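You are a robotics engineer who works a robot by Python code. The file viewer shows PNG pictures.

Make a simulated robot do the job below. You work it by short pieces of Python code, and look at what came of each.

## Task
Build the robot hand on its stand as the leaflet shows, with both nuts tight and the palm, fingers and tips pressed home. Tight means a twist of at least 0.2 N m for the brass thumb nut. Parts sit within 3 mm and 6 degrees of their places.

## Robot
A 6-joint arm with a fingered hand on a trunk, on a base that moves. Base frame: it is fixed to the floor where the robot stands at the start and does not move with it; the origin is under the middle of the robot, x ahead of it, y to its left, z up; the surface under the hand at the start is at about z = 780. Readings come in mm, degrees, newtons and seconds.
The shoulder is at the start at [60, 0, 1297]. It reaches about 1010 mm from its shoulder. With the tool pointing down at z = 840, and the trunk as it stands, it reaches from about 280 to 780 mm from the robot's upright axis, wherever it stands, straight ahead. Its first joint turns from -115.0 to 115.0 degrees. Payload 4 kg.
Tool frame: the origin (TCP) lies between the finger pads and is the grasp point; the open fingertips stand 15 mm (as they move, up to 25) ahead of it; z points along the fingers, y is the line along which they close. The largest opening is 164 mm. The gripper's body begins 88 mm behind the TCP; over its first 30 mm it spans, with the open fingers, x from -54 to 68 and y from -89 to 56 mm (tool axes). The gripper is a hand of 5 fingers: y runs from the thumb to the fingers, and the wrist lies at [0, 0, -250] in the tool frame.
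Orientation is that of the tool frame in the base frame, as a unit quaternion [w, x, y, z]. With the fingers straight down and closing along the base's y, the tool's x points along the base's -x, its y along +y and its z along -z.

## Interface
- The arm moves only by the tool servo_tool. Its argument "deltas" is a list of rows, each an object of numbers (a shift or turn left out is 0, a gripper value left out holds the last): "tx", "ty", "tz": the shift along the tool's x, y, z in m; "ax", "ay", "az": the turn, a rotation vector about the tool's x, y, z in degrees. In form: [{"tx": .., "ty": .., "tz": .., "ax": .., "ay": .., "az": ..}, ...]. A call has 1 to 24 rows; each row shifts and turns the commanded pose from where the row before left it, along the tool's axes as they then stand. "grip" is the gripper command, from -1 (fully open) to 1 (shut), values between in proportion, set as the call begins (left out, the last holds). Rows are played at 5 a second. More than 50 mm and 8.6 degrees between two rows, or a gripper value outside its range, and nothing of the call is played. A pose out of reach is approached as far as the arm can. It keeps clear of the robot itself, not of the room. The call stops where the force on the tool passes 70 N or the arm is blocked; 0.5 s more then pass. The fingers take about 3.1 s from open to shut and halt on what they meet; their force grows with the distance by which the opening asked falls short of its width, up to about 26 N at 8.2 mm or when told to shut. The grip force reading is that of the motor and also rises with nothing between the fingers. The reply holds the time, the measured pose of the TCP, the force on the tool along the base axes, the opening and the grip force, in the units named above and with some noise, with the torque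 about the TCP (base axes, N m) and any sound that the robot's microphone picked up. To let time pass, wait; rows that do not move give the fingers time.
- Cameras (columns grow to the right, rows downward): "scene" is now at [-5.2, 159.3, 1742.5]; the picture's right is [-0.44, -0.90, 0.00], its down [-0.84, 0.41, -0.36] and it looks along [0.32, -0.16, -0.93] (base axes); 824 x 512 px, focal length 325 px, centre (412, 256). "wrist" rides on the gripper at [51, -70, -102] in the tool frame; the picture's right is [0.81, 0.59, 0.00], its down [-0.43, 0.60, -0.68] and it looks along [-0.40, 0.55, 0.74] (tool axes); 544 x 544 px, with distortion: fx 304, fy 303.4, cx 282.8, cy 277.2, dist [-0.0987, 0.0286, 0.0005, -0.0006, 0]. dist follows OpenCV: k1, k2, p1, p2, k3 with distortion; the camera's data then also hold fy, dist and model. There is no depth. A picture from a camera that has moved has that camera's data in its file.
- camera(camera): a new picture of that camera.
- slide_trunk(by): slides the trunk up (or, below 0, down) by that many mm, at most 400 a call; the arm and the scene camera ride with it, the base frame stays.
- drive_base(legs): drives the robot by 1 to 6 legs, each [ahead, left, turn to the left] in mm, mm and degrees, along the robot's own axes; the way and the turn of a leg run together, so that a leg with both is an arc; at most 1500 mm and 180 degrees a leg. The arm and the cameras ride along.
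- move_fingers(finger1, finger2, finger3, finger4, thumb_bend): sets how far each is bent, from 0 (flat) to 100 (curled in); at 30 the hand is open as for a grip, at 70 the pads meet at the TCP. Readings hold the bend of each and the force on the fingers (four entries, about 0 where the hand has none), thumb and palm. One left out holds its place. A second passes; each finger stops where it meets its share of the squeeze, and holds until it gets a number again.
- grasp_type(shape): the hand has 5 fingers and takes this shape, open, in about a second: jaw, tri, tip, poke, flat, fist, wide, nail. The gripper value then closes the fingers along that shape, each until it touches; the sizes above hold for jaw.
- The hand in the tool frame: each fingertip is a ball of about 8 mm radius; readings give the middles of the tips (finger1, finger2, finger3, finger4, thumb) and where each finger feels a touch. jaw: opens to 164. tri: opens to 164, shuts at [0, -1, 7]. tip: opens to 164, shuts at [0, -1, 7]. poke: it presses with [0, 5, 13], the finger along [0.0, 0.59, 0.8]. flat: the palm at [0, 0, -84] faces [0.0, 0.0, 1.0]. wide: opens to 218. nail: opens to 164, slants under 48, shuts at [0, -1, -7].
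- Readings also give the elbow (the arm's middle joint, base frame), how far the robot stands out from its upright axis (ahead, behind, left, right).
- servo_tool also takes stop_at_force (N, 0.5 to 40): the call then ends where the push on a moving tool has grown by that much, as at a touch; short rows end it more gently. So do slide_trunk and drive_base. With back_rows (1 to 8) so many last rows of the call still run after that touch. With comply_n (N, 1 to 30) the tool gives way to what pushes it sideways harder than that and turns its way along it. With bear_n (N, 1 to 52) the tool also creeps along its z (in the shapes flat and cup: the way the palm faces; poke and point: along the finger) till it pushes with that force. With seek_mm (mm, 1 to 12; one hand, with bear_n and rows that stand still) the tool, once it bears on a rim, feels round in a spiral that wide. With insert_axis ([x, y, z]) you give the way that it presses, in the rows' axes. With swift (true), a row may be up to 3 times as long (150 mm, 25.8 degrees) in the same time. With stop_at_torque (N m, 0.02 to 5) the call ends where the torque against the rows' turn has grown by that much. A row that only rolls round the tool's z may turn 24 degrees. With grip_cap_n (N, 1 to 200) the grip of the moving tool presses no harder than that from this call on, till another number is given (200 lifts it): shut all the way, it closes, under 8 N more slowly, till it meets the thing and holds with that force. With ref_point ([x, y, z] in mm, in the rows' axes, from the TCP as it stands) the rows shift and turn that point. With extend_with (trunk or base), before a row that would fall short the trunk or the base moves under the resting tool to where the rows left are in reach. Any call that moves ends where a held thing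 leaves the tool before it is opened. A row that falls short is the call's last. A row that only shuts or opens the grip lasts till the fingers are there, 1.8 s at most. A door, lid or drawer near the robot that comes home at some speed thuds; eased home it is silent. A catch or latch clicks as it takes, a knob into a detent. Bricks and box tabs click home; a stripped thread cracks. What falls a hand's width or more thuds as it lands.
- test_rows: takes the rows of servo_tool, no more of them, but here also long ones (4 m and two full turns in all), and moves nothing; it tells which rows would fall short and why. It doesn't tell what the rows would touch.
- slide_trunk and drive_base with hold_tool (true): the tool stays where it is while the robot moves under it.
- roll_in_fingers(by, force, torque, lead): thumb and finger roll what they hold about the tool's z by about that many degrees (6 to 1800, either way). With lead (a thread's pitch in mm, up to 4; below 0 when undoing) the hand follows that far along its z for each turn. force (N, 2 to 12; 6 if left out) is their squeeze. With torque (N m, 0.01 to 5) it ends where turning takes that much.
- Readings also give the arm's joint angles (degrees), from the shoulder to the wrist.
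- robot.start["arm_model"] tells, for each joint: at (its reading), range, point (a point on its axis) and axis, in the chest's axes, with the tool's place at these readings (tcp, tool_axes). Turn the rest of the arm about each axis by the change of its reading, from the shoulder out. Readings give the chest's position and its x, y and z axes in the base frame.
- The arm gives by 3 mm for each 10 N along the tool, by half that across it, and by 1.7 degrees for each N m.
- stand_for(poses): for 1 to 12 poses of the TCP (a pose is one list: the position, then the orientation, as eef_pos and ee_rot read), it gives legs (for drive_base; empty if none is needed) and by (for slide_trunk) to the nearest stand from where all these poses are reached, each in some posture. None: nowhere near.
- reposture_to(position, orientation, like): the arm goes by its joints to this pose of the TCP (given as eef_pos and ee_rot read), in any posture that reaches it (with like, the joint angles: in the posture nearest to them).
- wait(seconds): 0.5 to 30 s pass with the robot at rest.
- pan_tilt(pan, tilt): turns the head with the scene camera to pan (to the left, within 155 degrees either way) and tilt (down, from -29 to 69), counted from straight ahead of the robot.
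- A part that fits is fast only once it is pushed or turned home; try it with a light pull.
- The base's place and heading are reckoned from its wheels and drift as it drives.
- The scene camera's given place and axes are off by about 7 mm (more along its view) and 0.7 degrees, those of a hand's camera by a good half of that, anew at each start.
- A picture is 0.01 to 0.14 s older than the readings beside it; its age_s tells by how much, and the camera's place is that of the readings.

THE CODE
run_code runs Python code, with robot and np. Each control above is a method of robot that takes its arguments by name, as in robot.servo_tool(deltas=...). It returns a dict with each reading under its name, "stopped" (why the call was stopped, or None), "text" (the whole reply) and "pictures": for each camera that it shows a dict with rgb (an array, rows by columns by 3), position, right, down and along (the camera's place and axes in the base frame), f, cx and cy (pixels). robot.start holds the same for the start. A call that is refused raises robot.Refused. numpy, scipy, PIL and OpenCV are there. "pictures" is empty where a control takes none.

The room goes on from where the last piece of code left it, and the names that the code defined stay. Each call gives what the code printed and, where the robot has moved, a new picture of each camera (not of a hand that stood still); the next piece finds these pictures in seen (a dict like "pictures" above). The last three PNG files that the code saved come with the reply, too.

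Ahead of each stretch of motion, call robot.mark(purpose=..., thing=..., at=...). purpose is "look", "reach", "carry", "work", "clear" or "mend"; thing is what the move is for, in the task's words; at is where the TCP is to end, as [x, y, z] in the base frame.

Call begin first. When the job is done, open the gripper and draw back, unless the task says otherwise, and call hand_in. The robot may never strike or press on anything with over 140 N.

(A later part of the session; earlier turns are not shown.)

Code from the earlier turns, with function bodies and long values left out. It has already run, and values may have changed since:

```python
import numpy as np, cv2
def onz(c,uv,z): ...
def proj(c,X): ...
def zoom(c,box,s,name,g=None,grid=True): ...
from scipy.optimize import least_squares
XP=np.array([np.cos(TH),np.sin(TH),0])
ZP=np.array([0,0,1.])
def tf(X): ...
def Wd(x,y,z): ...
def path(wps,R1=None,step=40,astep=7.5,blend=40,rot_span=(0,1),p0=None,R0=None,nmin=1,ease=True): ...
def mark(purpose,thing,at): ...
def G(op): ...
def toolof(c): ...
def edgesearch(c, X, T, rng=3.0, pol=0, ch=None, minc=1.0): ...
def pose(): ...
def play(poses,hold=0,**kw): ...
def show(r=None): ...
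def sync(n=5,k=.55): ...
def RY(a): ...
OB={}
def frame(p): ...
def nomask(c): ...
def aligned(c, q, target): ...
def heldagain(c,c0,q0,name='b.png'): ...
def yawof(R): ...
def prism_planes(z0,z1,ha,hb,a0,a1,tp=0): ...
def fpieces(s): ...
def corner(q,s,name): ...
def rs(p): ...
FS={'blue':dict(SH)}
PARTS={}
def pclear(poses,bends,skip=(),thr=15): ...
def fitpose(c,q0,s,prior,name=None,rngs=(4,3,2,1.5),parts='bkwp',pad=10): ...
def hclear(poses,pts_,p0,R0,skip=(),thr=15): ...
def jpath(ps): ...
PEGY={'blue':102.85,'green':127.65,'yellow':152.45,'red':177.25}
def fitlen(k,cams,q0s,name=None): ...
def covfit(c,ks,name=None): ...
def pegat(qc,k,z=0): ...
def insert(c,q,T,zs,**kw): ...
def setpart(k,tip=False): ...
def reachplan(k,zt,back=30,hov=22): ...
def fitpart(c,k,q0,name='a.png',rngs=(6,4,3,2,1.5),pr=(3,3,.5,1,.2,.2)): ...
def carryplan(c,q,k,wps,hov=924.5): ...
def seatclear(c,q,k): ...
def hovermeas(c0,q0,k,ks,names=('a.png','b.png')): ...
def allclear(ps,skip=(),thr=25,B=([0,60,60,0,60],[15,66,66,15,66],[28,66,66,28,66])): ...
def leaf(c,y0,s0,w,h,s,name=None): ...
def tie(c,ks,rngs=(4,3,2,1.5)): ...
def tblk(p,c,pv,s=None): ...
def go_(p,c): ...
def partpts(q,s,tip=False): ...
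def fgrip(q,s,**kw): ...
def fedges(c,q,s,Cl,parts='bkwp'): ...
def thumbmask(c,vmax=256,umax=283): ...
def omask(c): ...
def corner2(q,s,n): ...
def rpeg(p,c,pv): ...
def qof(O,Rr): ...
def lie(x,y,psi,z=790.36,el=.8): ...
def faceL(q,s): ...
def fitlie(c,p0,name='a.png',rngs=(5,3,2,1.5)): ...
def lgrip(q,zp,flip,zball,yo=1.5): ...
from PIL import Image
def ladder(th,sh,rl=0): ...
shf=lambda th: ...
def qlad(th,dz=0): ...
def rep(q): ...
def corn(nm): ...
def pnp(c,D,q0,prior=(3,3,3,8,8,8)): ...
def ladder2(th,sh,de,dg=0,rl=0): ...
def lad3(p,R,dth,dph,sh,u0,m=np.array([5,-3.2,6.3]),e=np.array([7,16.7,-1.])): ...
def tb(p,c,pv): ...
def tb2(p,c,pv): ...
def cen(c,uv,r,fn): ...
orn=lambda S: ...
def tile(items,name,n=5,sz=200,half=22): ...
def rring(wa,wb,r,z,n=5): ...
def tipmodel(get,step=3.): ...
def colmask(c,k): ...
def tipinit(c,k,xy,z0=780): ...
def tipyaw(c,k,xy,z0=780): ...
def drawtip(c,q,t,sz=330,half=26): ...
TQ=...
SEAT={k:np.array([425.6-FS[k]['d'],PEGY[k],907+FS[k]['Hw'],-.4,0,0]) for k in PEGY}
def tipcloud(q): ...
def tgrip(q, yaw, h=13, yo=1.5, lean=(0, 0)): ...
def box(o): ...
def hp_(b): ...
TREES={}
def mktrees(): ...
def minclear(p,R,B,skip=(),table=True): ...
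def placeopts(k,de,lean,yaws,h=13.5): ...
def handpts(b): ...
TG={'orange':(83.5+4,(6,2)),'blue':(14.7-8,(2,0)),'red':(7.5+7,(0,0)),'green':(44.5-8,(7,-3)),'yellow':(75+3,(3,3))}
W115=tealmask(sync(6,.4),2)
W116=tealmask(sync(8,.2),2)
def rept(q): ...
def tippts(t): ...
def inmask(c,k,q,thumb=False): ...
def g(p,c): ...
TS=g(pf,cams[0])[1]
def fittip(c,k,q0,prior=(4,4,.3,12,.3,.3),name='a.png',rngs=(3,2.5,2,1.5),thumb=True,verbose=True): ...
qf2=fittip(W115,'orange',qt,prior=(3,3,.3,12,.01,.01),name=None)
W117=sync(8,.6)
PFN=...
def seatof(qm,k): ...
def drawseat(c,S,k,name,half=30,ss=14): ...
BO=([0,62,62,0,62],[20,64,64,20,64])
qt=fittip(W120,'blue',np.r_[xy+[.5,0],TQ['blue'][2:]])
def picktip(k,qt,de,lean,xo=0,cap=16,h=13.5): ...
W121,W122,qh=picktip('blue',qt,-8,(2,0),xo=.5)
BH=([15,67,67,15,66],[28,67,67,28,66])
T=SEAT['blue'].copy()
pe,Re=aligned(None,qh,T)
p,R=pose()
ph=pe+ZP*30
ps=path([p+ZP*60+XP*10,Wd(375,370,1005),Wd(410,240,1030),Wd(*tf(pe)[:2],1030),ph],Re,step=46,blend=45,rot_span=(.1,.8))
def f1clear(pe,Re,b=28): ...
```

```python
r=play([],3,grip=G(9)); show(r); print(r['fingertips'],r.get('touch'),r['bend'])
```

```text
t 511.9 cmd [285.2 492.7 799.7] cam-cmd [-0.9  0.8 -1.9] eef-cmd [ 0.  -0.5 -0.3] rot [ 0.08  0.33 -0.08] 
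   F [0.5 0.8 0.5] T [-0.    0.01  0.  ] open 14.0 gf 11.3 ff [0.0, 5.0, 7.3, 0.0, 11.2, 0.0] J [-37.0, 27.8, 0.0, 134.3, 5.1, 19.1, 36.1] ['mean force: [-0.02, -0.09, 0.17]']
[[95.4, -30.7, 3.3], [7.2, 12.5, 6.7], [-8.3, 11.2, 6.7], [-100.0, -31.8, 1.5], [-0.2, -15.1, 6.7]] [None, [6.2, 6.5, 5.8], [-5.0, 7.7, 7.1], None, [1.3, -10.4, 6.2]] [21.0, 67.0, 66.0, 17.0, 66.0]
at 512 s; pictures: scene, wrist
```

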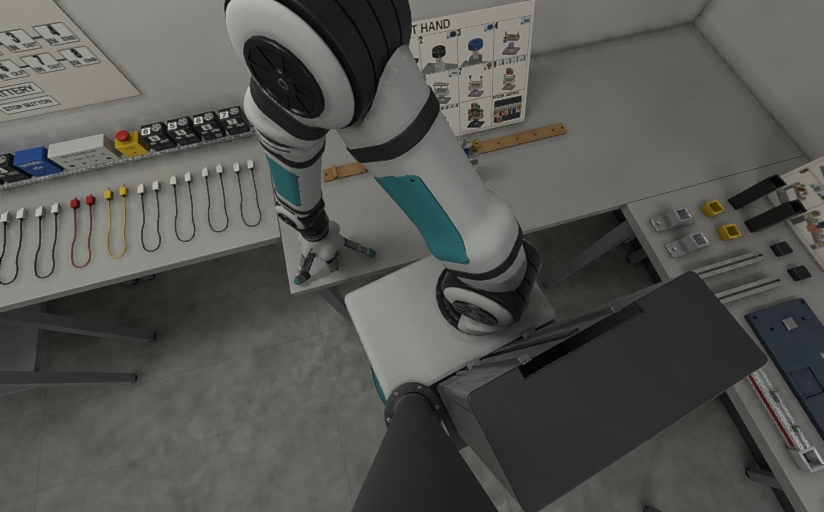

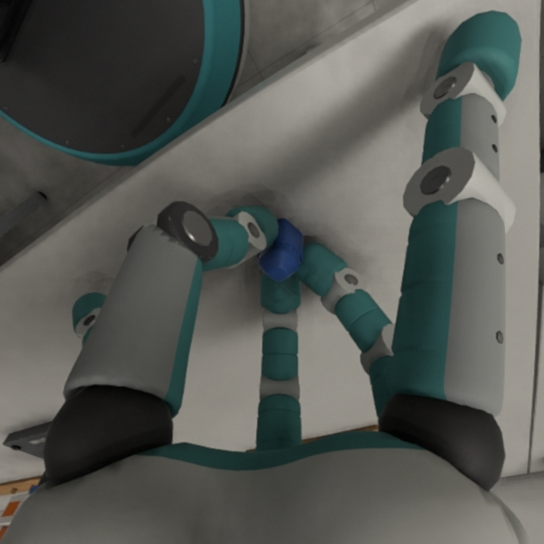

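```python
W123=sync(8,.2); qh=fittip(W123,'blue',qh,prior=(3,3,.3,12,1.5,1.5),name=None); rept(qh); c0=W123; q0=qh.copy()
T=SEAT['blue']+[0,0,0,1.5,1.5,0]; pe,Re=aligned(None,qh,T); p,R=pose(); ph=pe+ZP*30
ps=path([p+ZP*60+XP*10,Wd(375,370,1005),Wd(410,240,1030),Wd(*tf(pe)[:2],1030),ph],Re,step=46,blend=45,rot_span=(.1,.8))
print(allclear(ps,thr=22,B=BH),hclear(ps,tipcloud(qh),p,R,thr=25))
mark('carry','blue tip',pe)
r=play(ps,grip=1); show(r); print(r['fingertips'],r.get('touch'),r['bend'])
W124=sync(8,.6); qp=heldagain(W124,c0,q0); print(qp)
qh=fittip(W124,'blue',qp,prior=(2,2,.3,5,1.5,1.5)); rept(qh)
qm=fitpose(thumbmask(dict(W124)),np.array([425.6,PEGY['blue'],907,-.4,0,0]),FS['blue'],[3,3,.5,2,.3,.3],name='b.png',rngs=(4,3,2,1.5),pad=15)
S1=seatof(qm,'blue'); print(S1); drawseat(W124,S1,'blue','c.png')
```

```text
fit [282.97 495.32 780.14  16.18   5.32   1.73] rms 0.52 med 0.27 n 77
q [283.0, 495.3, 780.1, 16.2, 5.3, 1.7] in tool [ 2.8 -1.2 19.4] delta -9.6
   f2 [14.6  3.2 12. ]
   f3 [ 10.8 -11.8  13.5]
   th [-13.8   0.6  13.2]
{'m_red': (13.7, 'f1.2'), 'm_green': (17.7, 'f2.2')} {'m_yellow': (23.6, [415.0, 162.0, 1030.0]), 'm_green': (14.3, [419.0, 101.0, 1004.0]), 'm_blue': (20.4, [419.0, 101.0, 1004.0])}
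t 515.7 cmd [ 419.   101.2 1003.9] cam-cmd [-1.2  0.6  0.1] eef-cmd [-1.  -0.7 -0.5] rot [ 0.03  0.06 -0.06] 
   F [-0.2  0.6 -0.2] T [-0.02  0.04 -0.03] open 13.1 gf 15.7 ff [0.0, 11.8, 6.6, 0.0, 13.1, 0.0] J [26.7, 2.3, 0.0, 127.1, -4.9, 51.3, -4.6] []
[[93.9, -31.2, 2.7], [9.6, 12.1, 7.0], [-7.5, 8.2, 5.5], [-100.0, -31.8, 1.5], [0.3, -13.8, 5.1]] [None, [8.8, 7.7, 6.6], [-2.3, 5.3, 6.1], None, [2.1, -8.6, 6.7]] [21.0, 66.0, 69.0, 18.0, 66.0]
[417.   102.82 984.24   1.13   1.54   0.02]
fit [418.01 103.59 984.21  10.02  -3.36   6.55] rms 0.52 med 0.25 n 76
q [418.0, 103.6, 984.2, 10.0, -3.4, 6.6] in tool [ 3.7 -0.3 19.4] delta -18.6
   f2 [12.6  1.9 13.4]
   f3 [  3.3 -13.   14.5]
   th [-15.    1.4  13.1]
fit [423.63 103.26 908.78  -0.13  -0.01   0.25] rms 0.5 med 0.31 n 68
[415.92 103.29 956.16  -0.13  -0.01   0.25]
at 516 s; pictures: scene, wrist, a.png, b.png, c.png
```

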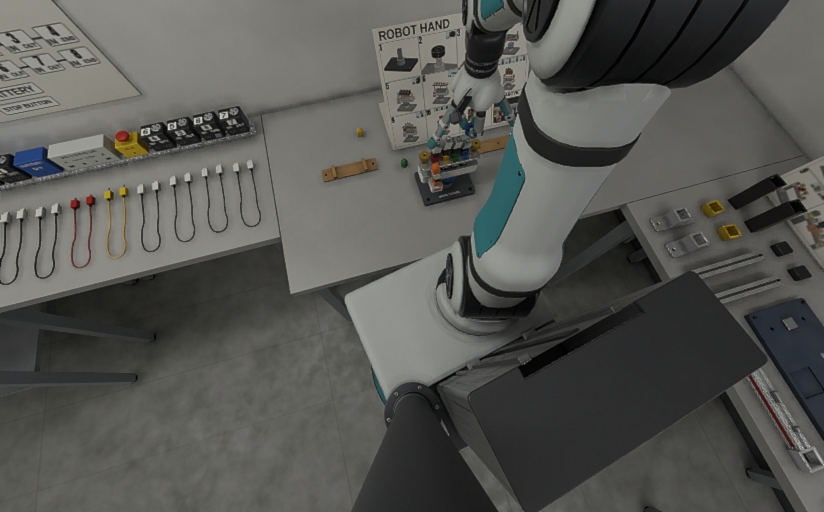

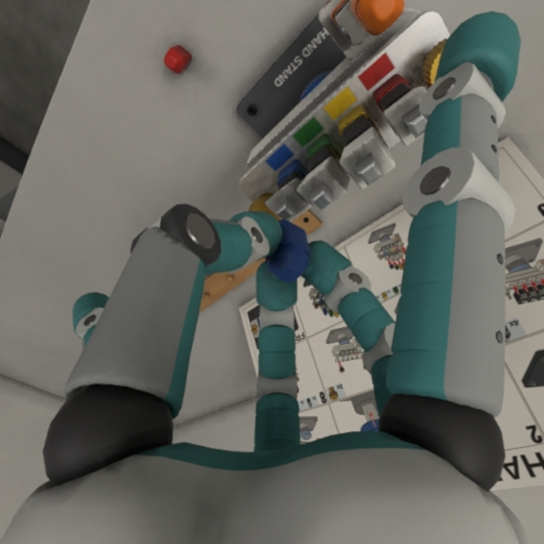

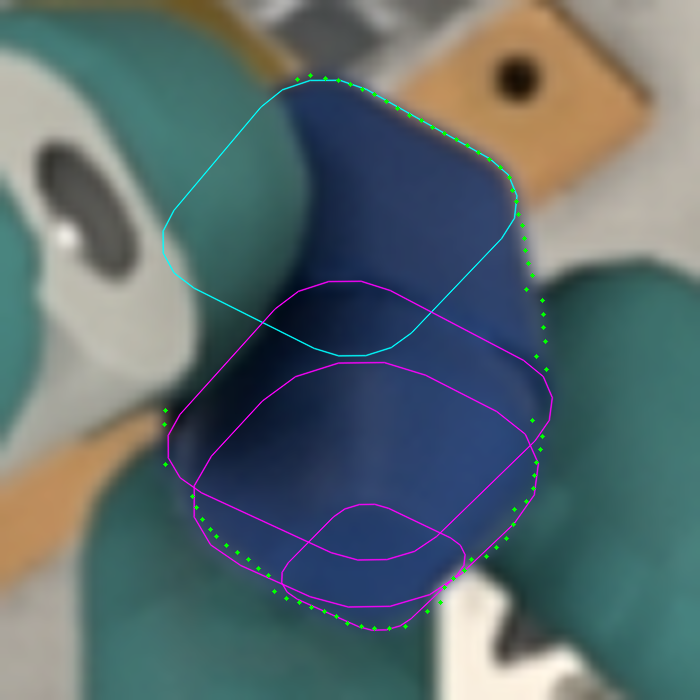

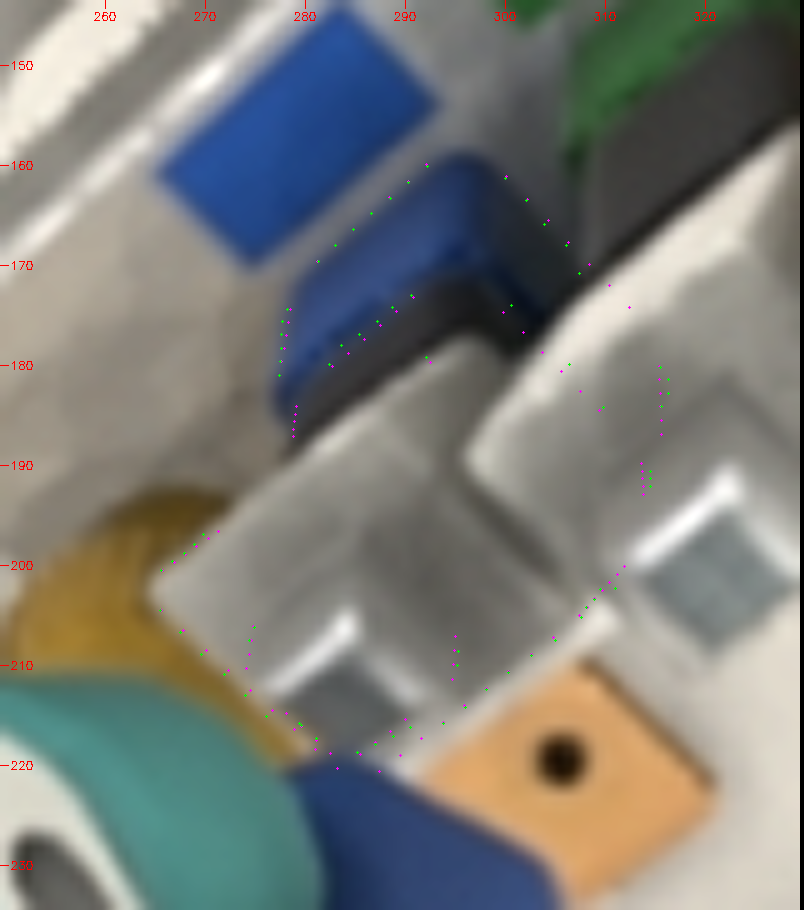

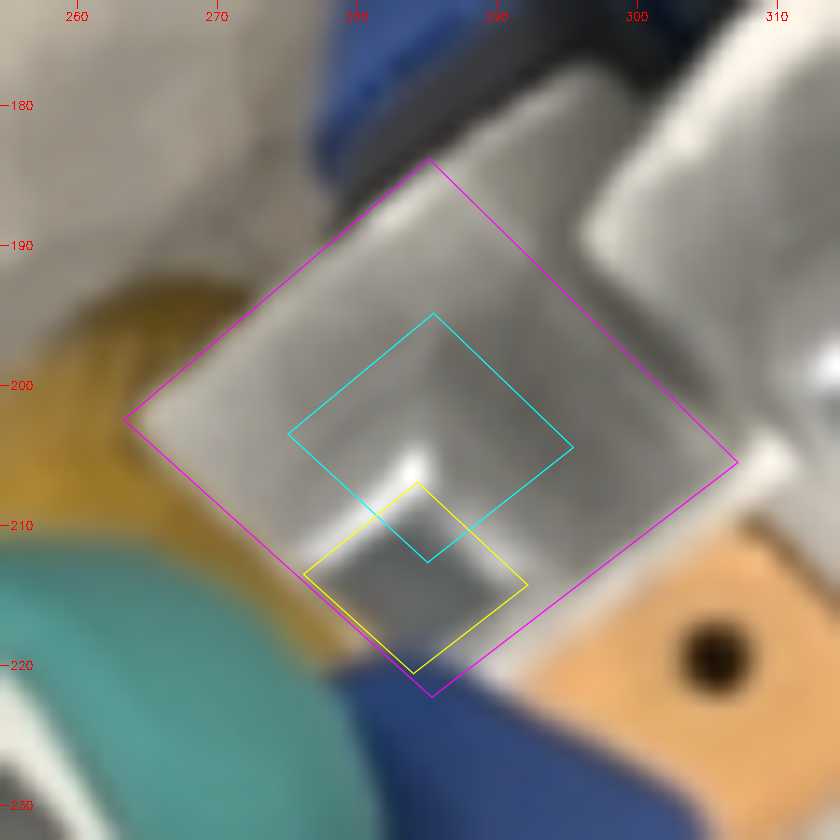

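```python
PFN[2]=lambda S:np.clip(((S[...,1]-S[...,2])/(S.sum(2)/3+1)-.3)/.8,0,1); PFN[3]=lambda S:np.clip(((S[...,0]-S[...,1])/(S.sum(2)/3+1)-.3)/1.,0,1)
for k in range(4):
    m=cen(W124,proj(W124,Wd(407.7,139.8+(k-1.5)*24.82,907)),20,PFN[k]); print(k,m.round(1),tf(onz(W124,m,907)).round(2))
zoom(W124,(260,95,440,235),5.8,'a.png')
print('blue peg top',tf(onz(W124,(283.7,214.1),SEAT['blue'][2]+10.1)),'green',tf(onz(W124,(321.2,201.5),SEAT['green'][2]+10.1)))
S=W124['rgb'][210:290,255:325].astype(float); S=np.clip((S/S.reshape(-1,3).mean(0)[2]*110)*[1.3,1.2,1],0,255).astype(np.uint8)
B=cv2.resize(W124['rgb'][210:290,255:325,2],None,fx=12,fy=12,interpolation=cv2.INTER_CUBIC).astype(float); Image.fromarray(np.clip((B-5)*3.2,0,255).astype(np.uint8)).save('b.png')
```

```text
0 [279.4 157.1] [406.62 102.88 907.  ]
1 [307.7 131.8] [406.9  127.51 907.  ]
2 [339.8 103.4] [407.15 152.38 907.  ]
3 [375.9  71.6] [407.31 177.44 907.  ]
blue peg top [416.67 102.12 964.44] green [417.02 127.15 979.55]
at 516 s; pictures: a.png, b.png
```

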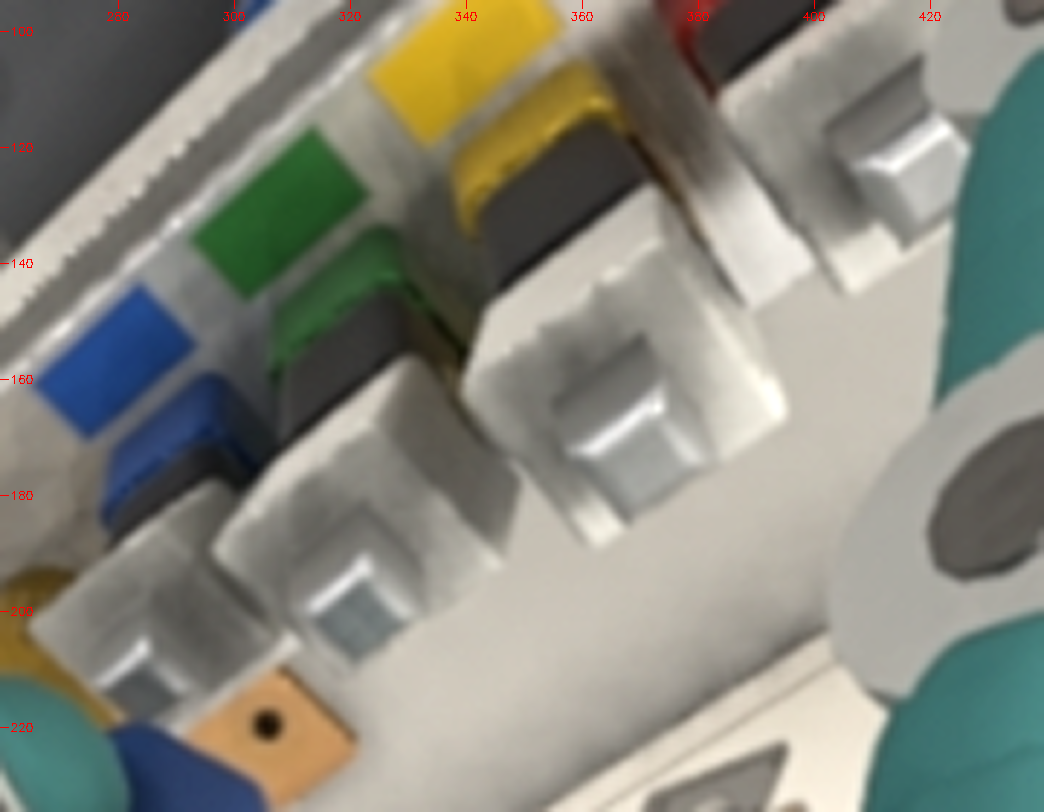

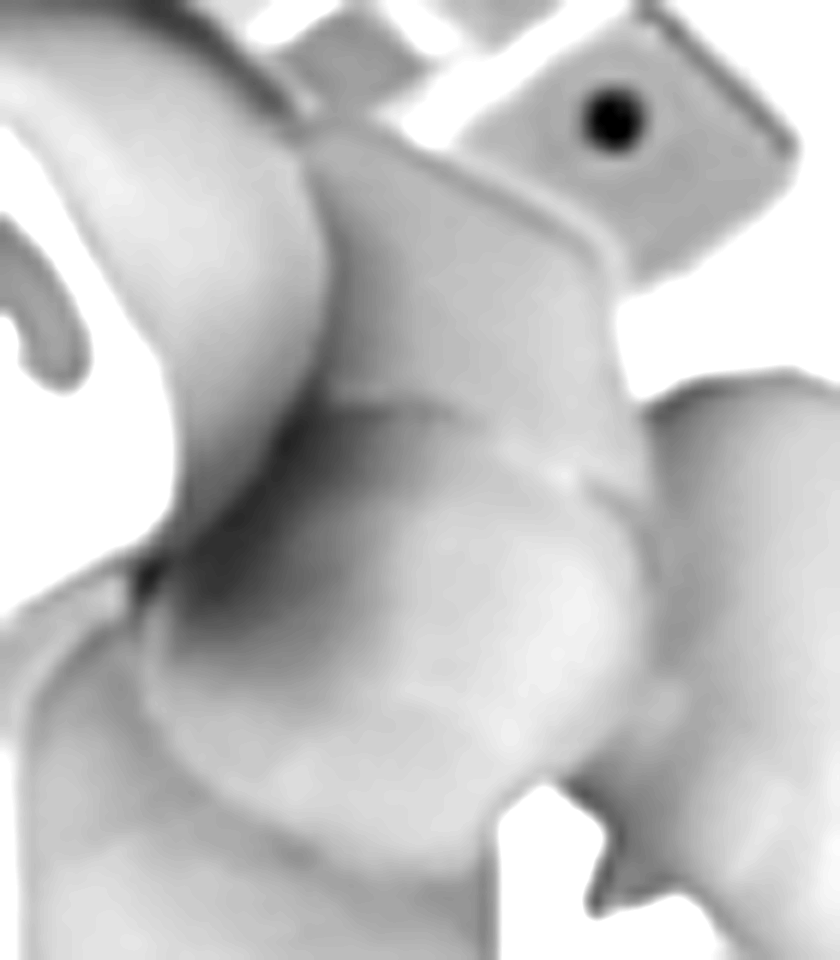

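```python
def ringdist(c,q,z,w,r,uv):
    O,Rr=frame(q); Rg=np.array(rring(w,w,r,z,n=9)); Rg=np.vstack([Rg,Rg[:1]]); U=proj(c,O+Rg@Rr.T); ce=U[:-1].mean(0); o=[]
    for m in np.array(uv,float):
        A=U[:-1];B=U[1:]; t=np.clip(((m-A)*(B-A)).sum(1)/((B-A)**2).sum(1),0,1); Pn=A+t[:,None]*(B-A); d=np.linalg.norm(Pn-m,axis=1); j=d.argmin(); o.append(d[j]*np.sign((m-Pn[j])@(Pn[j]-ce)))
    return np.array(o)
gv=[(258,250),(261,246.5),(268,243),(274,239.5),(280,237.8),(286,239),(291,244),(294,248),(298,256)]
rr=least_squares(lambda x:ringdist(W115,qf2,x[0],x[1],x[2],gv),[17,8.1,4.2]); print(rr.x,rr.fun.round(1)); GR=rr.x
def sdf(L,t=None):
    a=TS['a'];r=TS['rb']; d=np.abs(L[:,:2])-(a-r); return np.linalg.norm(np.clip(d,0,None),axis=1)+np.minimum(d.max(1),0)-r
def contacts(c,q):
    p,R=toolof(c); O,Rr=frame(q); rd=c['read']; A=np.array([rd['fingertips'][i] for i in(1,2,4)],float); Bc=np.array([rd['touch'][i] for i in(1,2,4) if rd['touch'][i] is not None],float)
    return sdf((p+A@R.T-O)@Rr),sdf((p+Bc@R.T-O)@Rr)
qo=fittip(W116,'orange',qt*0+[614.4,343.5,780.2,83,-1.7,2],prior=(3,3,.1,12,1,1),name=None); print('orange',contacts(W116,qo),contacts(W117,heldagain(W117,W116,qo)))
qb_=fittip(W123,'blue',q0,prior=(3,3,.1,12,3,3),name=None); print('blue',contacts(W123,qb_))
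def fitheld(c,k,q0,groove=(),prior=(3,3,1.5,8,6,6),name='a.png',dil=0.):
    q=np.array(q0,float)
    for rng in(3,2,1.5):
        c2=nomask(dict(c)); mdl=tipmodel(lambda p,c:(p,TS),1.5); pv=q.copy(); X,Tn=mdl(pv,c2,pv); m,n,ok,st=edgesearch(c2,X,Tn,rng); ok&=inmask(c2,k,pv,True)(m)
        O,Rr=frame(pv); sg=np.sign(((m-proj(c,O+Rr[:,2]*12))*n).sum(1))
        def f(p):
            e=(((proj(c2,mdl(p,c2,pv)[0])-m)*n).sum(1)*sg+dil)[ok]/.4*.5; a,b=contacts(c,p)
            return np.r_[e,(ringdist(c,p,*GR,groove)/.5 if len(groove) else []),(a-5.8)/.7,(b-.3)/.7,(p-q0)/np.array(prior)]
        r=least_squares(f,q,loss='soft_l1',f_scale=1.); q=r.x
    J=r.jac; print('held',q.round(2),'sd',np.sqrt(np.diag(np.linalg.inv(J.T@J))).round(2),'sil mean',(r.fun[:ok.sum()]*.8).mean().round(2),'contacts',[x.round(1) for x in contacts(c,q)])
    if name:
        im=drawtip(c,q,TS,sz=700); O,Rr=frame(q); uv=proj(c,O+tippts(TS)@Rr.T); mm=(uv.min(0)+uv.max(0))/2; h=int((uv.max(0)-uv.min(0)).max()*.65); x0,y0=np.clip(mm-h,0,544-2*h).astype(int); ss=700/(2*h)
        for (u,v) in list(m[ok])+list(groove): cv2.circle(im,(int((u-x0+.5)*ss),int((v-y0+.5)*ss)),2,(0,255,0),-1)
        Image.fromarray(im).save(name)
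    return q
gv=[(282.5,243.3),(287,243.3),(291,243.7),(294,245.3),(304,250),(307.5,252.5),(266.8,258.5)]
qh1=fitheld(W124,'blue',qh,gv); qh2=fitheld(W124,'blue',qh,gv,dil=.25,name=None); qh3=fitheld(W124,'blue',qh,(),name=None)
```

```text
[15.77  7.98  4.76] [ 0.3  0.1 -0.4 -0.3 -0.1  0.2  0.3  0.3 -0.5]
fit [614.5  343.63 780.22  83.36  -2.35   2.36] rms 0.35 med 0.21 n 77
orange (array([6.63, 5.83, 5.5 ]), array([1.52, 1.13, 0.71])) (array([6.73, 5.83, 6.69]), array([ 1.98, -0.09,  1.33]))
fit [282.91 495.38 780.14  16.82   5.59   1.9 ] rms 0.46 med 0.26 n 76
blue (array([6.42, 6.01, 5.52]), array([0.37, 1.24, 0.61]))
held [417.69 103.78 984.59  10.59  -3.52   7.04] sd [0.31 0.23 0.49 1.8  0.56 0.88] sil mean 0.14 contacts [array([4.6, 5.1, 6.5]), array([ 0.1, -0.8,  0.9])]
held [417.89 103.35 984.06  11.18  -3.83   7.01] sd [0.34 0.26 0.55 1.71 0.58 0.94] sil mean 0.22 contacts [array([4.4, 4.7, 6.7]), array([-0.1, -1.1,  1.1])]
held [417.5  103.93 985.05  10.37  -4.29   6.32] sd [0.3  0.24 0.51 1.8  0.65 0.99] sil mean 0.1 contacts [array([4.9, 5.4, 6.2]), array([ 0.4, -0.4,  0.6])]
at 516 s; pictures: a.png
```

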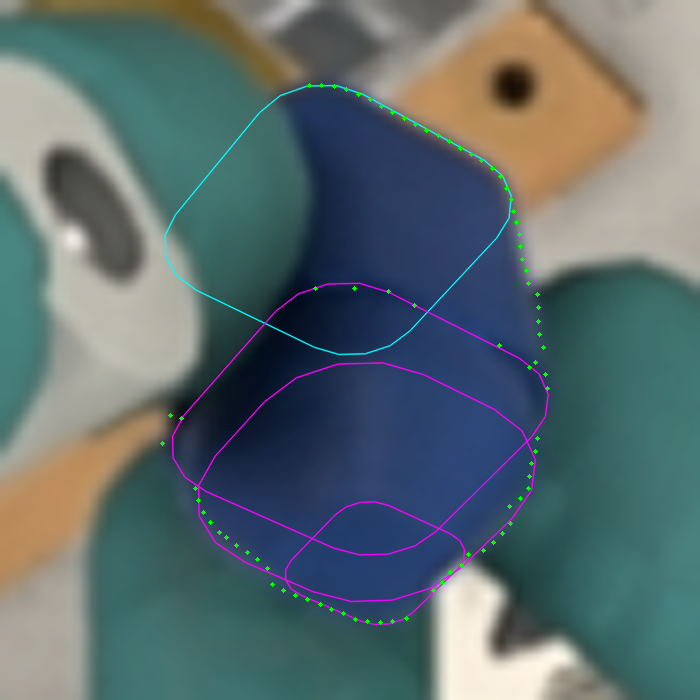

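```python
qh=np.array([417.4,104.05,985.2,10.5,-3.7,6.7]); T=np.array([416.55,102.55,954.3,-.3,0,0])
off=np.r_[T[:2]-SEAT['blue'][:2],0]
pe,Re=aligned(None,qh,T); print(tf(pe).round(1),yawof(Re),tf(Re[:,2]).round(2),jpath([(pe,Re)]))
for b in([21,66,69,18,66],[28,66,69,28,66],[0,62,62,0,62]): print(b,minclear(pe-Wd(*off),Re,(b,),skip=('m_blue',),table=False)[:4])
ps=[aligned(None,qh,T+[0,0,z,0,0,0]) for z in(24,18,13)]; print(hclear([pose()]+ps+[(pe,Re)],tipcloud(qh),*pose(),skip=('m_blue',),thr=15))
```

```text
[414.6  98.7 972.6] -19.514021170955814 [ 0.09 -0.01 -1.  ] [[30, 2, 133, 1, 40, -1]]
[21, 66, 69, 18, 66] [('m_red', (2.9, 'f1.2')), ('m_green', (7.3, 'f2.2')), ('m_yellow', (21.4, 'f1.1')), ('nut2', (24.7, 'f3.2'))]
[28, 66, 69, 28, 66] [('m_red', (-4.0, 'f1.2')), ('m_green', (7.3, 'f2.2')), ('m_yellow', (16.1, 'f1.2')), ('nut1', (23.8, 'f1.2'))]
[0, 62, 62, 0, 62] [('m_green', (9.2, 'f2.2')), ('m_red', (21.0, 'f1.2')), ('nut2', (25.8, 'f3.2')), ('m_yellow', (30.4, 'f2.2'))]
{'m_green': (8.4, [415.0, 99.0, 975.0])}
at 516 s; pictures: none, as the robot has not moved
```

```python
c0=W124; q0=qh.copy()
mark('carry','blue tip',pe)
ps=[aligned(None,qh,np.r_[T[:3]+[0,0,z],T[3:]+(qh[3:]-T[3:])*f]) for z,f in((28,.7),(24,.3),(19,.05),(15,0))]
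r=play(ps); show(r); print(r['fingertips'],r.get('touch'),r['bend'])
W125=sync(8,.4); qp=heldagain(W125,c0,q0); print(qp)
qh=fitheld(W125,'blue',qp,(),prior=(2,2,.6,5,3,3))
for k in range(3):
    m=cen(W125,proj(W125,Wd(406.7,139.8+(k-1.5)*24.82,907)),20,PFN[k]); print(k,m.round(1),tf(onz(W125,m,907)).round(2))
drawseat(W125,T,'blue','b.png')
```

```text
t 517.0 cmd [414.6  98.7 987.6] cam-cmd [ 1.3 -1.2 -1.5] eef-cmd [-0.  -0.7 -0.3] rot [0.02 0.03 0.06] 
   F [-0.7  0.4  0.7] T [0.01 0.03 0.03] open 13.2 gf 16.0 ff [0.0, 12.8, 7.2, 0.0, 12.9, 0.0] J [30.3, 0.2, 0.0, 132.5, 1.2, 42.5, -0.9] []
[[93.9, -31.2, 2.7], [11.0, 11.5, 7.3], [-5.6, 9.1, 6.5], [-100.0, -31.8, 1.5], [0.6, -12.3, 5.6]] [None, [8.7, 7.8, 7.5], [-0.9, 6.4, 6.2], None, [2.6, -8.2, 4.7]] [21.0, 66.0, 69.0, 18.0, 66.0]
[416.81 102.19 968.94  -0.32   0.02   0.  ]
held [416.77 102.75 969.61   4.64  -1.61  -0.08] sd [0.31 0.24 0.46 1.78 0.67 0.89] sil mean -0.03 contacts [array([5. , 5.2, 4.5]), array([ 0.7, -0.2,  0. ])]
0 [265.6 166. ] [406.98 102.77 907.  ]
1 [289.3 132.7] [407.2  127.48 907.  ]
2 [316.7  94.6] [407.39 152.37 907.  ]
at 517 s; pictures: scene, wrist, a.png, b.png
```

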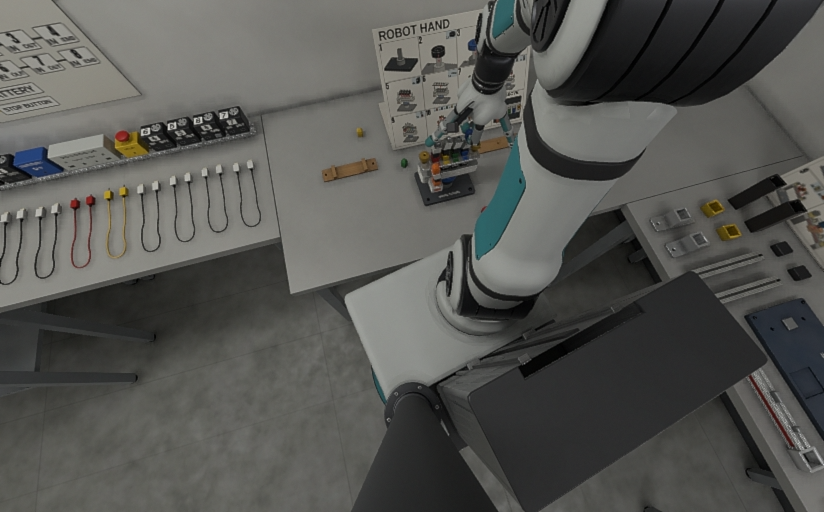

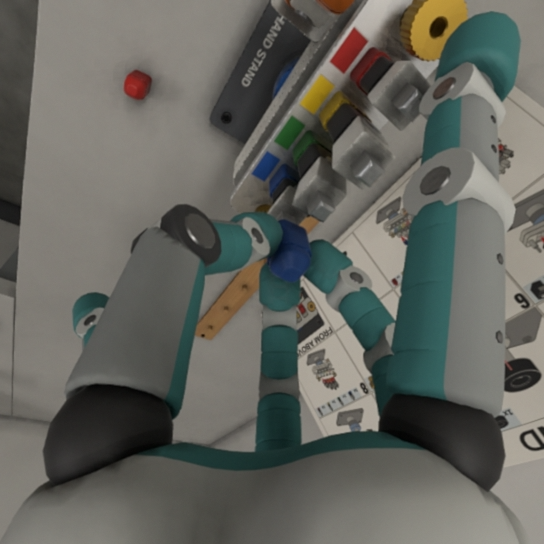

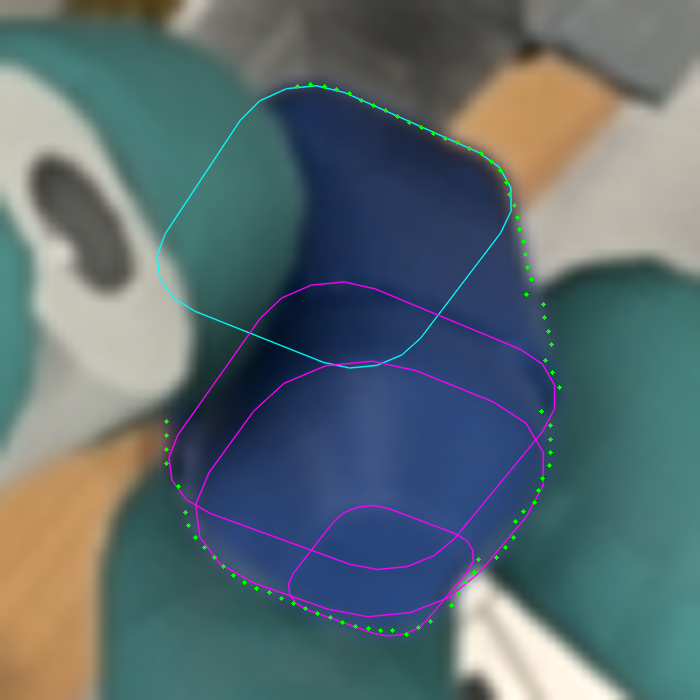

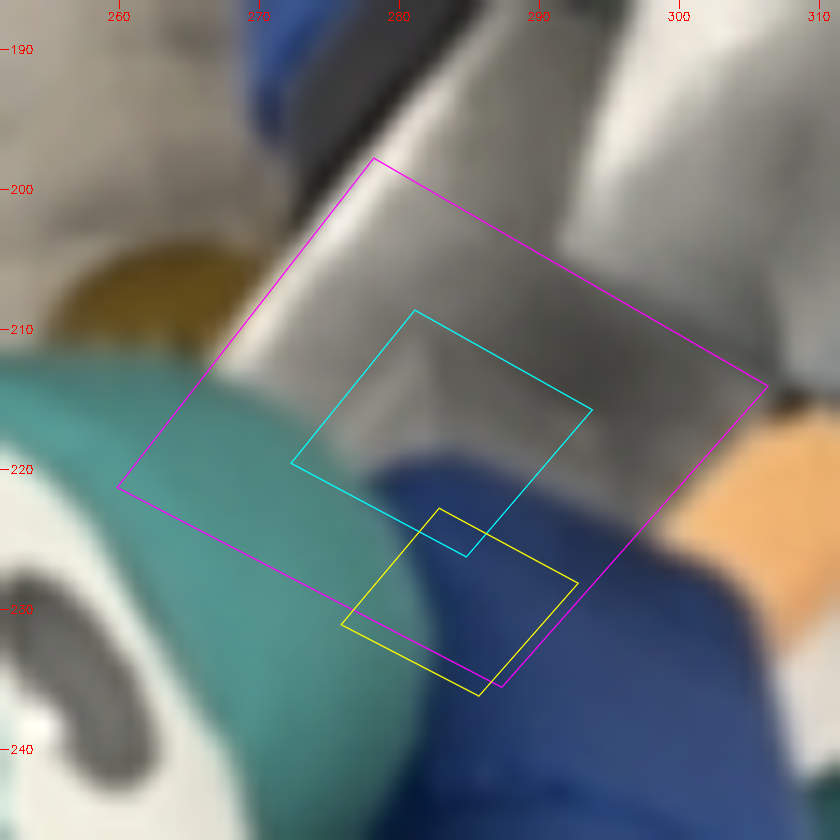

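```python
T=np.array([416.9,102.4,954.3,-.3,0,0]); qh[3]+=.7
pe,Re=aligned(None,qh,T); print(minclear(pe-Wd(*off),Re,([21,66,69,18,66],),skip=('m_blue',),table=False)[:3])
mark('work','blue tip',pe)
r=insert(W125,qh,T,[13.5,11,8.5,6.5,4.5,2.5,.5,-1.5,-3.3,-5,-6.5,-8],stop_at_force=14); print(r.get('touch'))
W126=sync(6,0); zoom(W126,(220,170,350,300),7,'a.png');
```

```text
[('m_red', (2.2, 'f1.2')), ('m_green', (7.2, 'f5.2')), ('m_yellow', (20.3, 'f1.2'))]
t 519.7 cmd [414.5  97.7 974.1] cam-cmd [0.5 0.3 0. ] eef-cmd [-0.3  0.6 -0. ] rot [-0.    0.08  0.1 ] 
   F [-2.3  2.2  4.1] T [-0.01  0.03  0.06] open 14.4 gf 15.9 ff [0.0, 10.7, 6.3, 0.1, 15.9, 0.0] J [31.3, 2.0, 0.0, 132.8, 3.4, 40.8, 2.1] ['heard: snap', "stopped in row 11: the force on the tool changed by as much as was asked; the commanded pose now lies on the row's line, as far along as the tool got"]
  height over seat 2.3 meas 2.3 [[10.2, 11.9, 5.4], [-5.7, 8.1, 5.6]] [-0.3, -13.1, 5.2]
[None, [7.8, 7.5, 5.9], [-0.8, 6.8, 5.3], None, [2.0, -8.5, 4.5]]
at 520 s; pictures: scene, wrist, a.png
```

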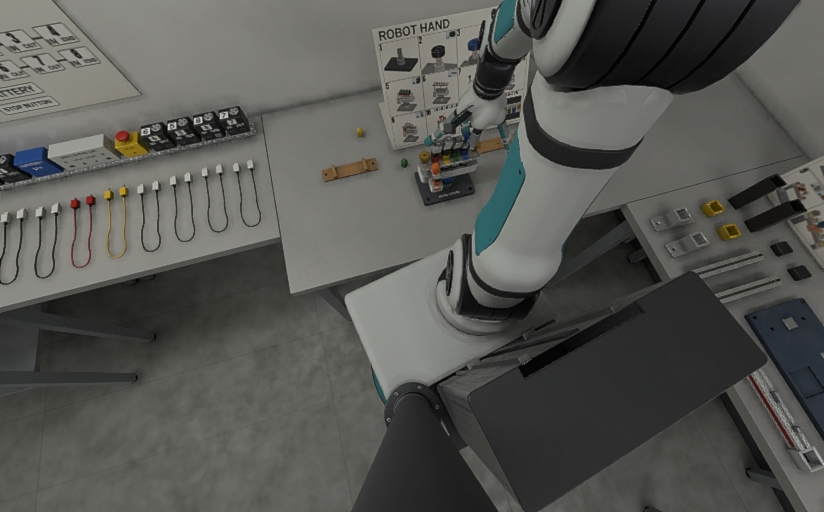

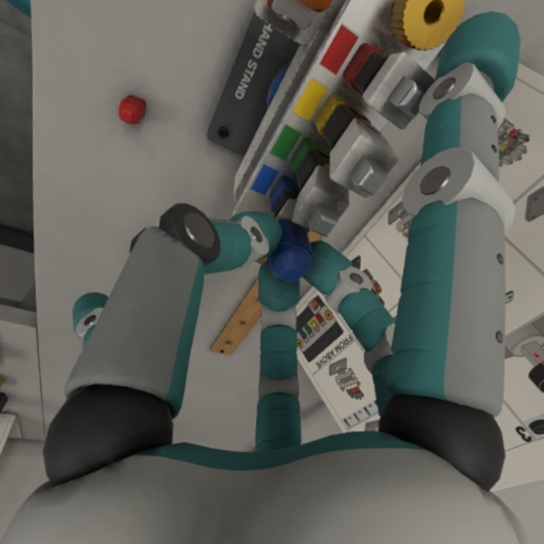

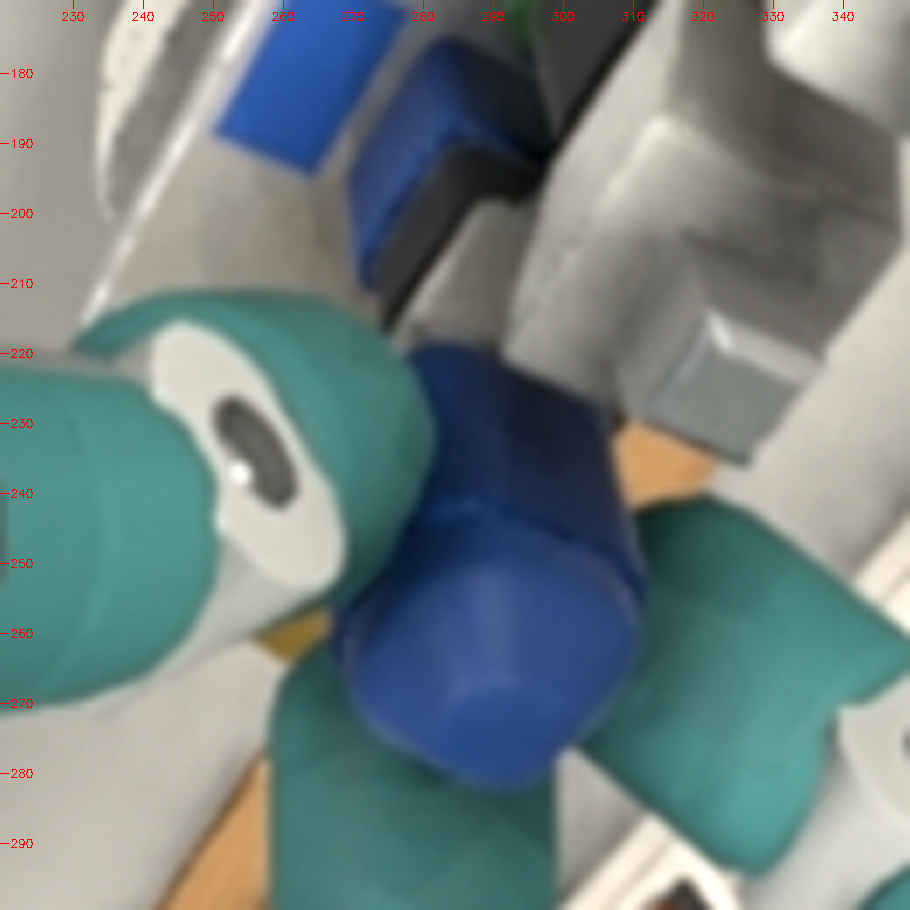

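```python
PARTS['t_blue']=tipcloud(SEAT['blue']); mktrees()
p,R=pose(); TG['red']=(7.2+3,(0,0)); pg,Rg=tgrip(TQ['red'],TG['red'][0],14,lean=TG['red'][1]); ph=pg-Rg[:,2]*32
w2=p+ZP*34
ps1=path([w2,Wd(345,45,985),Wd(322,48,890),ph],Rg,step=42,blend=25,rot_span=(.15,.7))
print(len(ps1),[tf(a).round().tolist() for a,b in ps1])
print(allclear([(p,R)]+ps1,thr=20,B=BO[:1])); print(jpath(ps1+[(pg,Rg)]))
```

```text
11 [[415.0, 98.0, 984.0], [408.0, 93.0, 1003.0], [385.0, 76.0, 998.0], [363.0, 59.0, 991.0], [344.0, 47.0, 974.0], [336.0, 46.0, 947.0], [329.0, 47.0, 919.0], [322.0, 49.0, 891.0], [315.0, 54.0, 864.0], [310.0, 59.0, 842.0], [307.0, 61.0, 832.0]]
{'t_blue': (4.0, 'f2.2'), 'm_blue': (9.8, 'f2.2'), 'm_green': (10.3, 'f5.2'), 'tip_red': (15.3, 'f2.2')}
[[31, 1, 132, 3, 42, 3], [32, -2, 132, 3, 45, 2], [36, -3, 134, 3, 45, -7], [40, -3, 136, 3, 45, -18], [43, -2, 138, 2, 43, -28], [43, 1, 139, 2, 39, -34], [43, 5, 141, 0, 35, -40], [43, 8, 142, 0, 30, -43], [43, 12, 144, 0, 24, -43], [43, 16, 144, 0, 20, -42], [43, 17, 145, 0, 18, -42], [43, 24, 144, 0, 12, -42]]
at 520 s; pictures: none, as the robot has not moved
```

```python
mark('clear','blue tip',w2)
r=play([],1,grip=G(32)); print(r['opening'],r['finger forces'],r['bend'])
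mark('reach','red tip',pg)
r=play(ps1); show(r)
W127=sync(6,.75)
xy=tipinit(W127,'red',TQ['red'][:2]); print(xy)
qt=fittip(W127,'red',np.r_[xy+[.3,-1],TQ['red'][2:]])
```

```text
31.1 [0.1, 0.1, 0.0, 0.1, 0.0, 0.0] [8.0, 62.0, 63.0, 0.0, 63.0]
t 524.8 cmd [307.5  61.5 832.5] cam-cmd [ 2.5 -0.6 -2. ] eef-cmd [-0.1 -1.8 -2.1] rot [-0.08  0.24 -0.11] 
   F [ 0.1  0.5 -0.6] T [-0.02  0.01 -0.02] open 31.2 gf 0.1 ff [0.1, 0.0, 0.0, 0.0, 0.1, 0.0] J [43.2, 17.4, 0.0, 144.6, 0.9, 18.1, -43.8] []
[305.61  61.74]
fit [306.23  60.42 779.65   7.32  -0.11  -0.13] rms 0.23 med 0.2 n 70
at 525 s; pictures: scene, wrist, a.png
```

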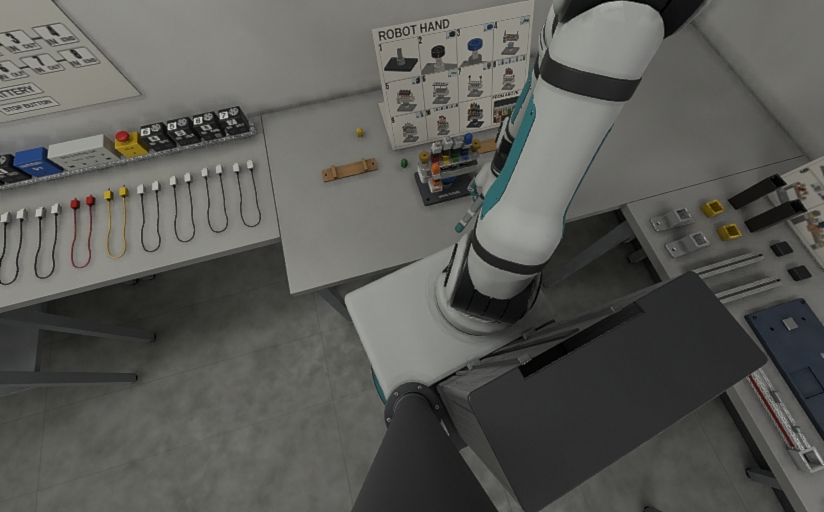

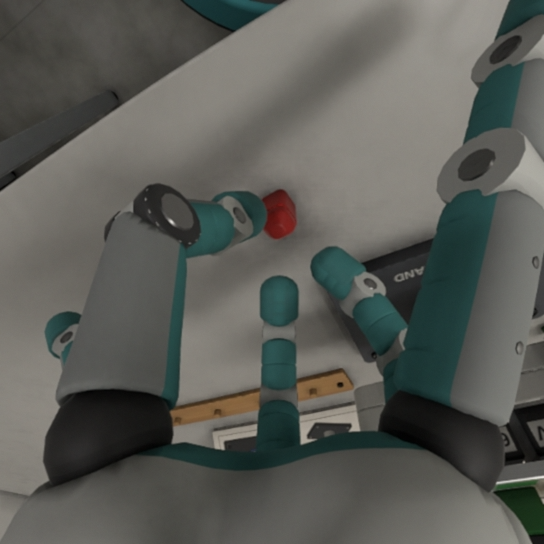

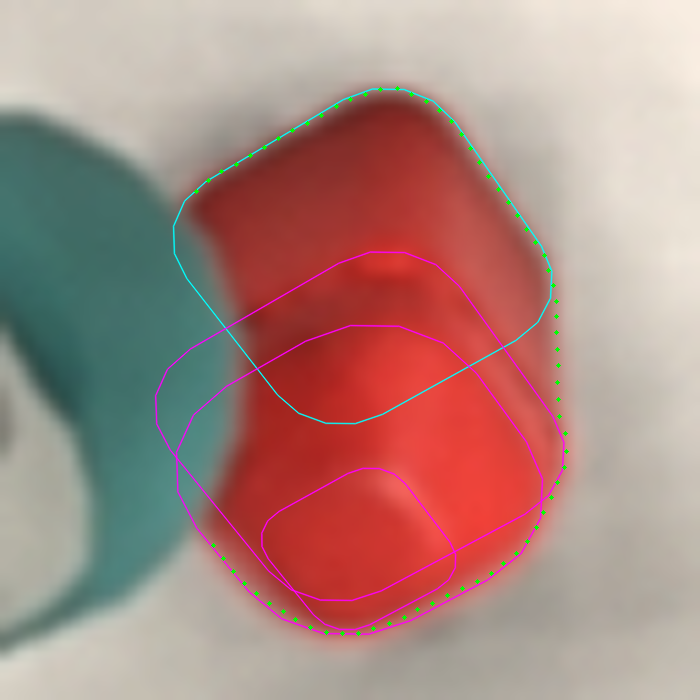

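```python
W128,W129,qh=picktip('red',qt,2.5,(0,0),xo=-.2,cap=14,h=13.7); print(contacts(W129,qh))
```

```text
t 526.0 cmd [307.6  60.9 799.9] cam-cmd [0.6 0.2 0.3] eef-cmd [-0.1 -0.6  0. ] rot [ 0.06 -0.25  0.02] 
   F [-0.3 -0.4 -0.4] T [ 0.01 -0.05  0.01] open 31.2 gf 0.0 ff [0.1, 0.0, 0.0, 0.0, 0.1, 0.0] J [42.8, 23.8, 0.0, 143.7, -1.1, 12.4, -41.0] []
fit [306.77  60.49 779.69   6.41  -0.17   0.02] rms 0.48 med 0.31 n 100
corr [ 0.5  0.2 -0. ]
t 527.5 cmd [308.2  61.  799.9] cam-cmd [-0.1  0.2  0.5] eef-cmd [-0.8 -0.6  0.2] rot [ 0.06 -0.25  0.02] 
   F [-0.5 -0.3  0.4] T [-0.01  0.01  0.01] open 15.6 gf 13.8 ff [0.0, 8.1, 6.2, 0.0, 13.4, 0.1] J [42.8, 23.7, 0.0, 143.7, -1.1, 12.4, -41.0] ['mean force: [0.1, 0.19, 0.22]']
[[102.6, -33.0, -3.0], [8.1, 13.3, 5.9], [-8.3, 11.8, 6.6], [-104.1, -33.7, -2.7], [0.2, -15.7, 6.5]] [None, [7.2, 8.6, 6.7], [-7.9, 7.1, 6.3], None, [-0.5, -10.1, 5.9]] [15.0, 67.0, 67.0, 14.0, 66.0]
fit [307.99  59.1  779.7    7.64  -1.31  -0.68] rms 0.34 med 0.21 n 77
q [308.0, 59.1, 779.7, 7.6, -1.3, -0.7] in tool [-1.8 -0.5 20.3] delta 2.2
   f2 [13.5 10.  14.5]
   f3 [12.6 -6.4 13.4]
   th [-15.2   1.1  13.9]
(array([6.92, 4.63, 6.92]), array([2.6 , 0.13, 1.3 ]))
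at 527 s; pictures: scene, wrist, b.png, a.png
```

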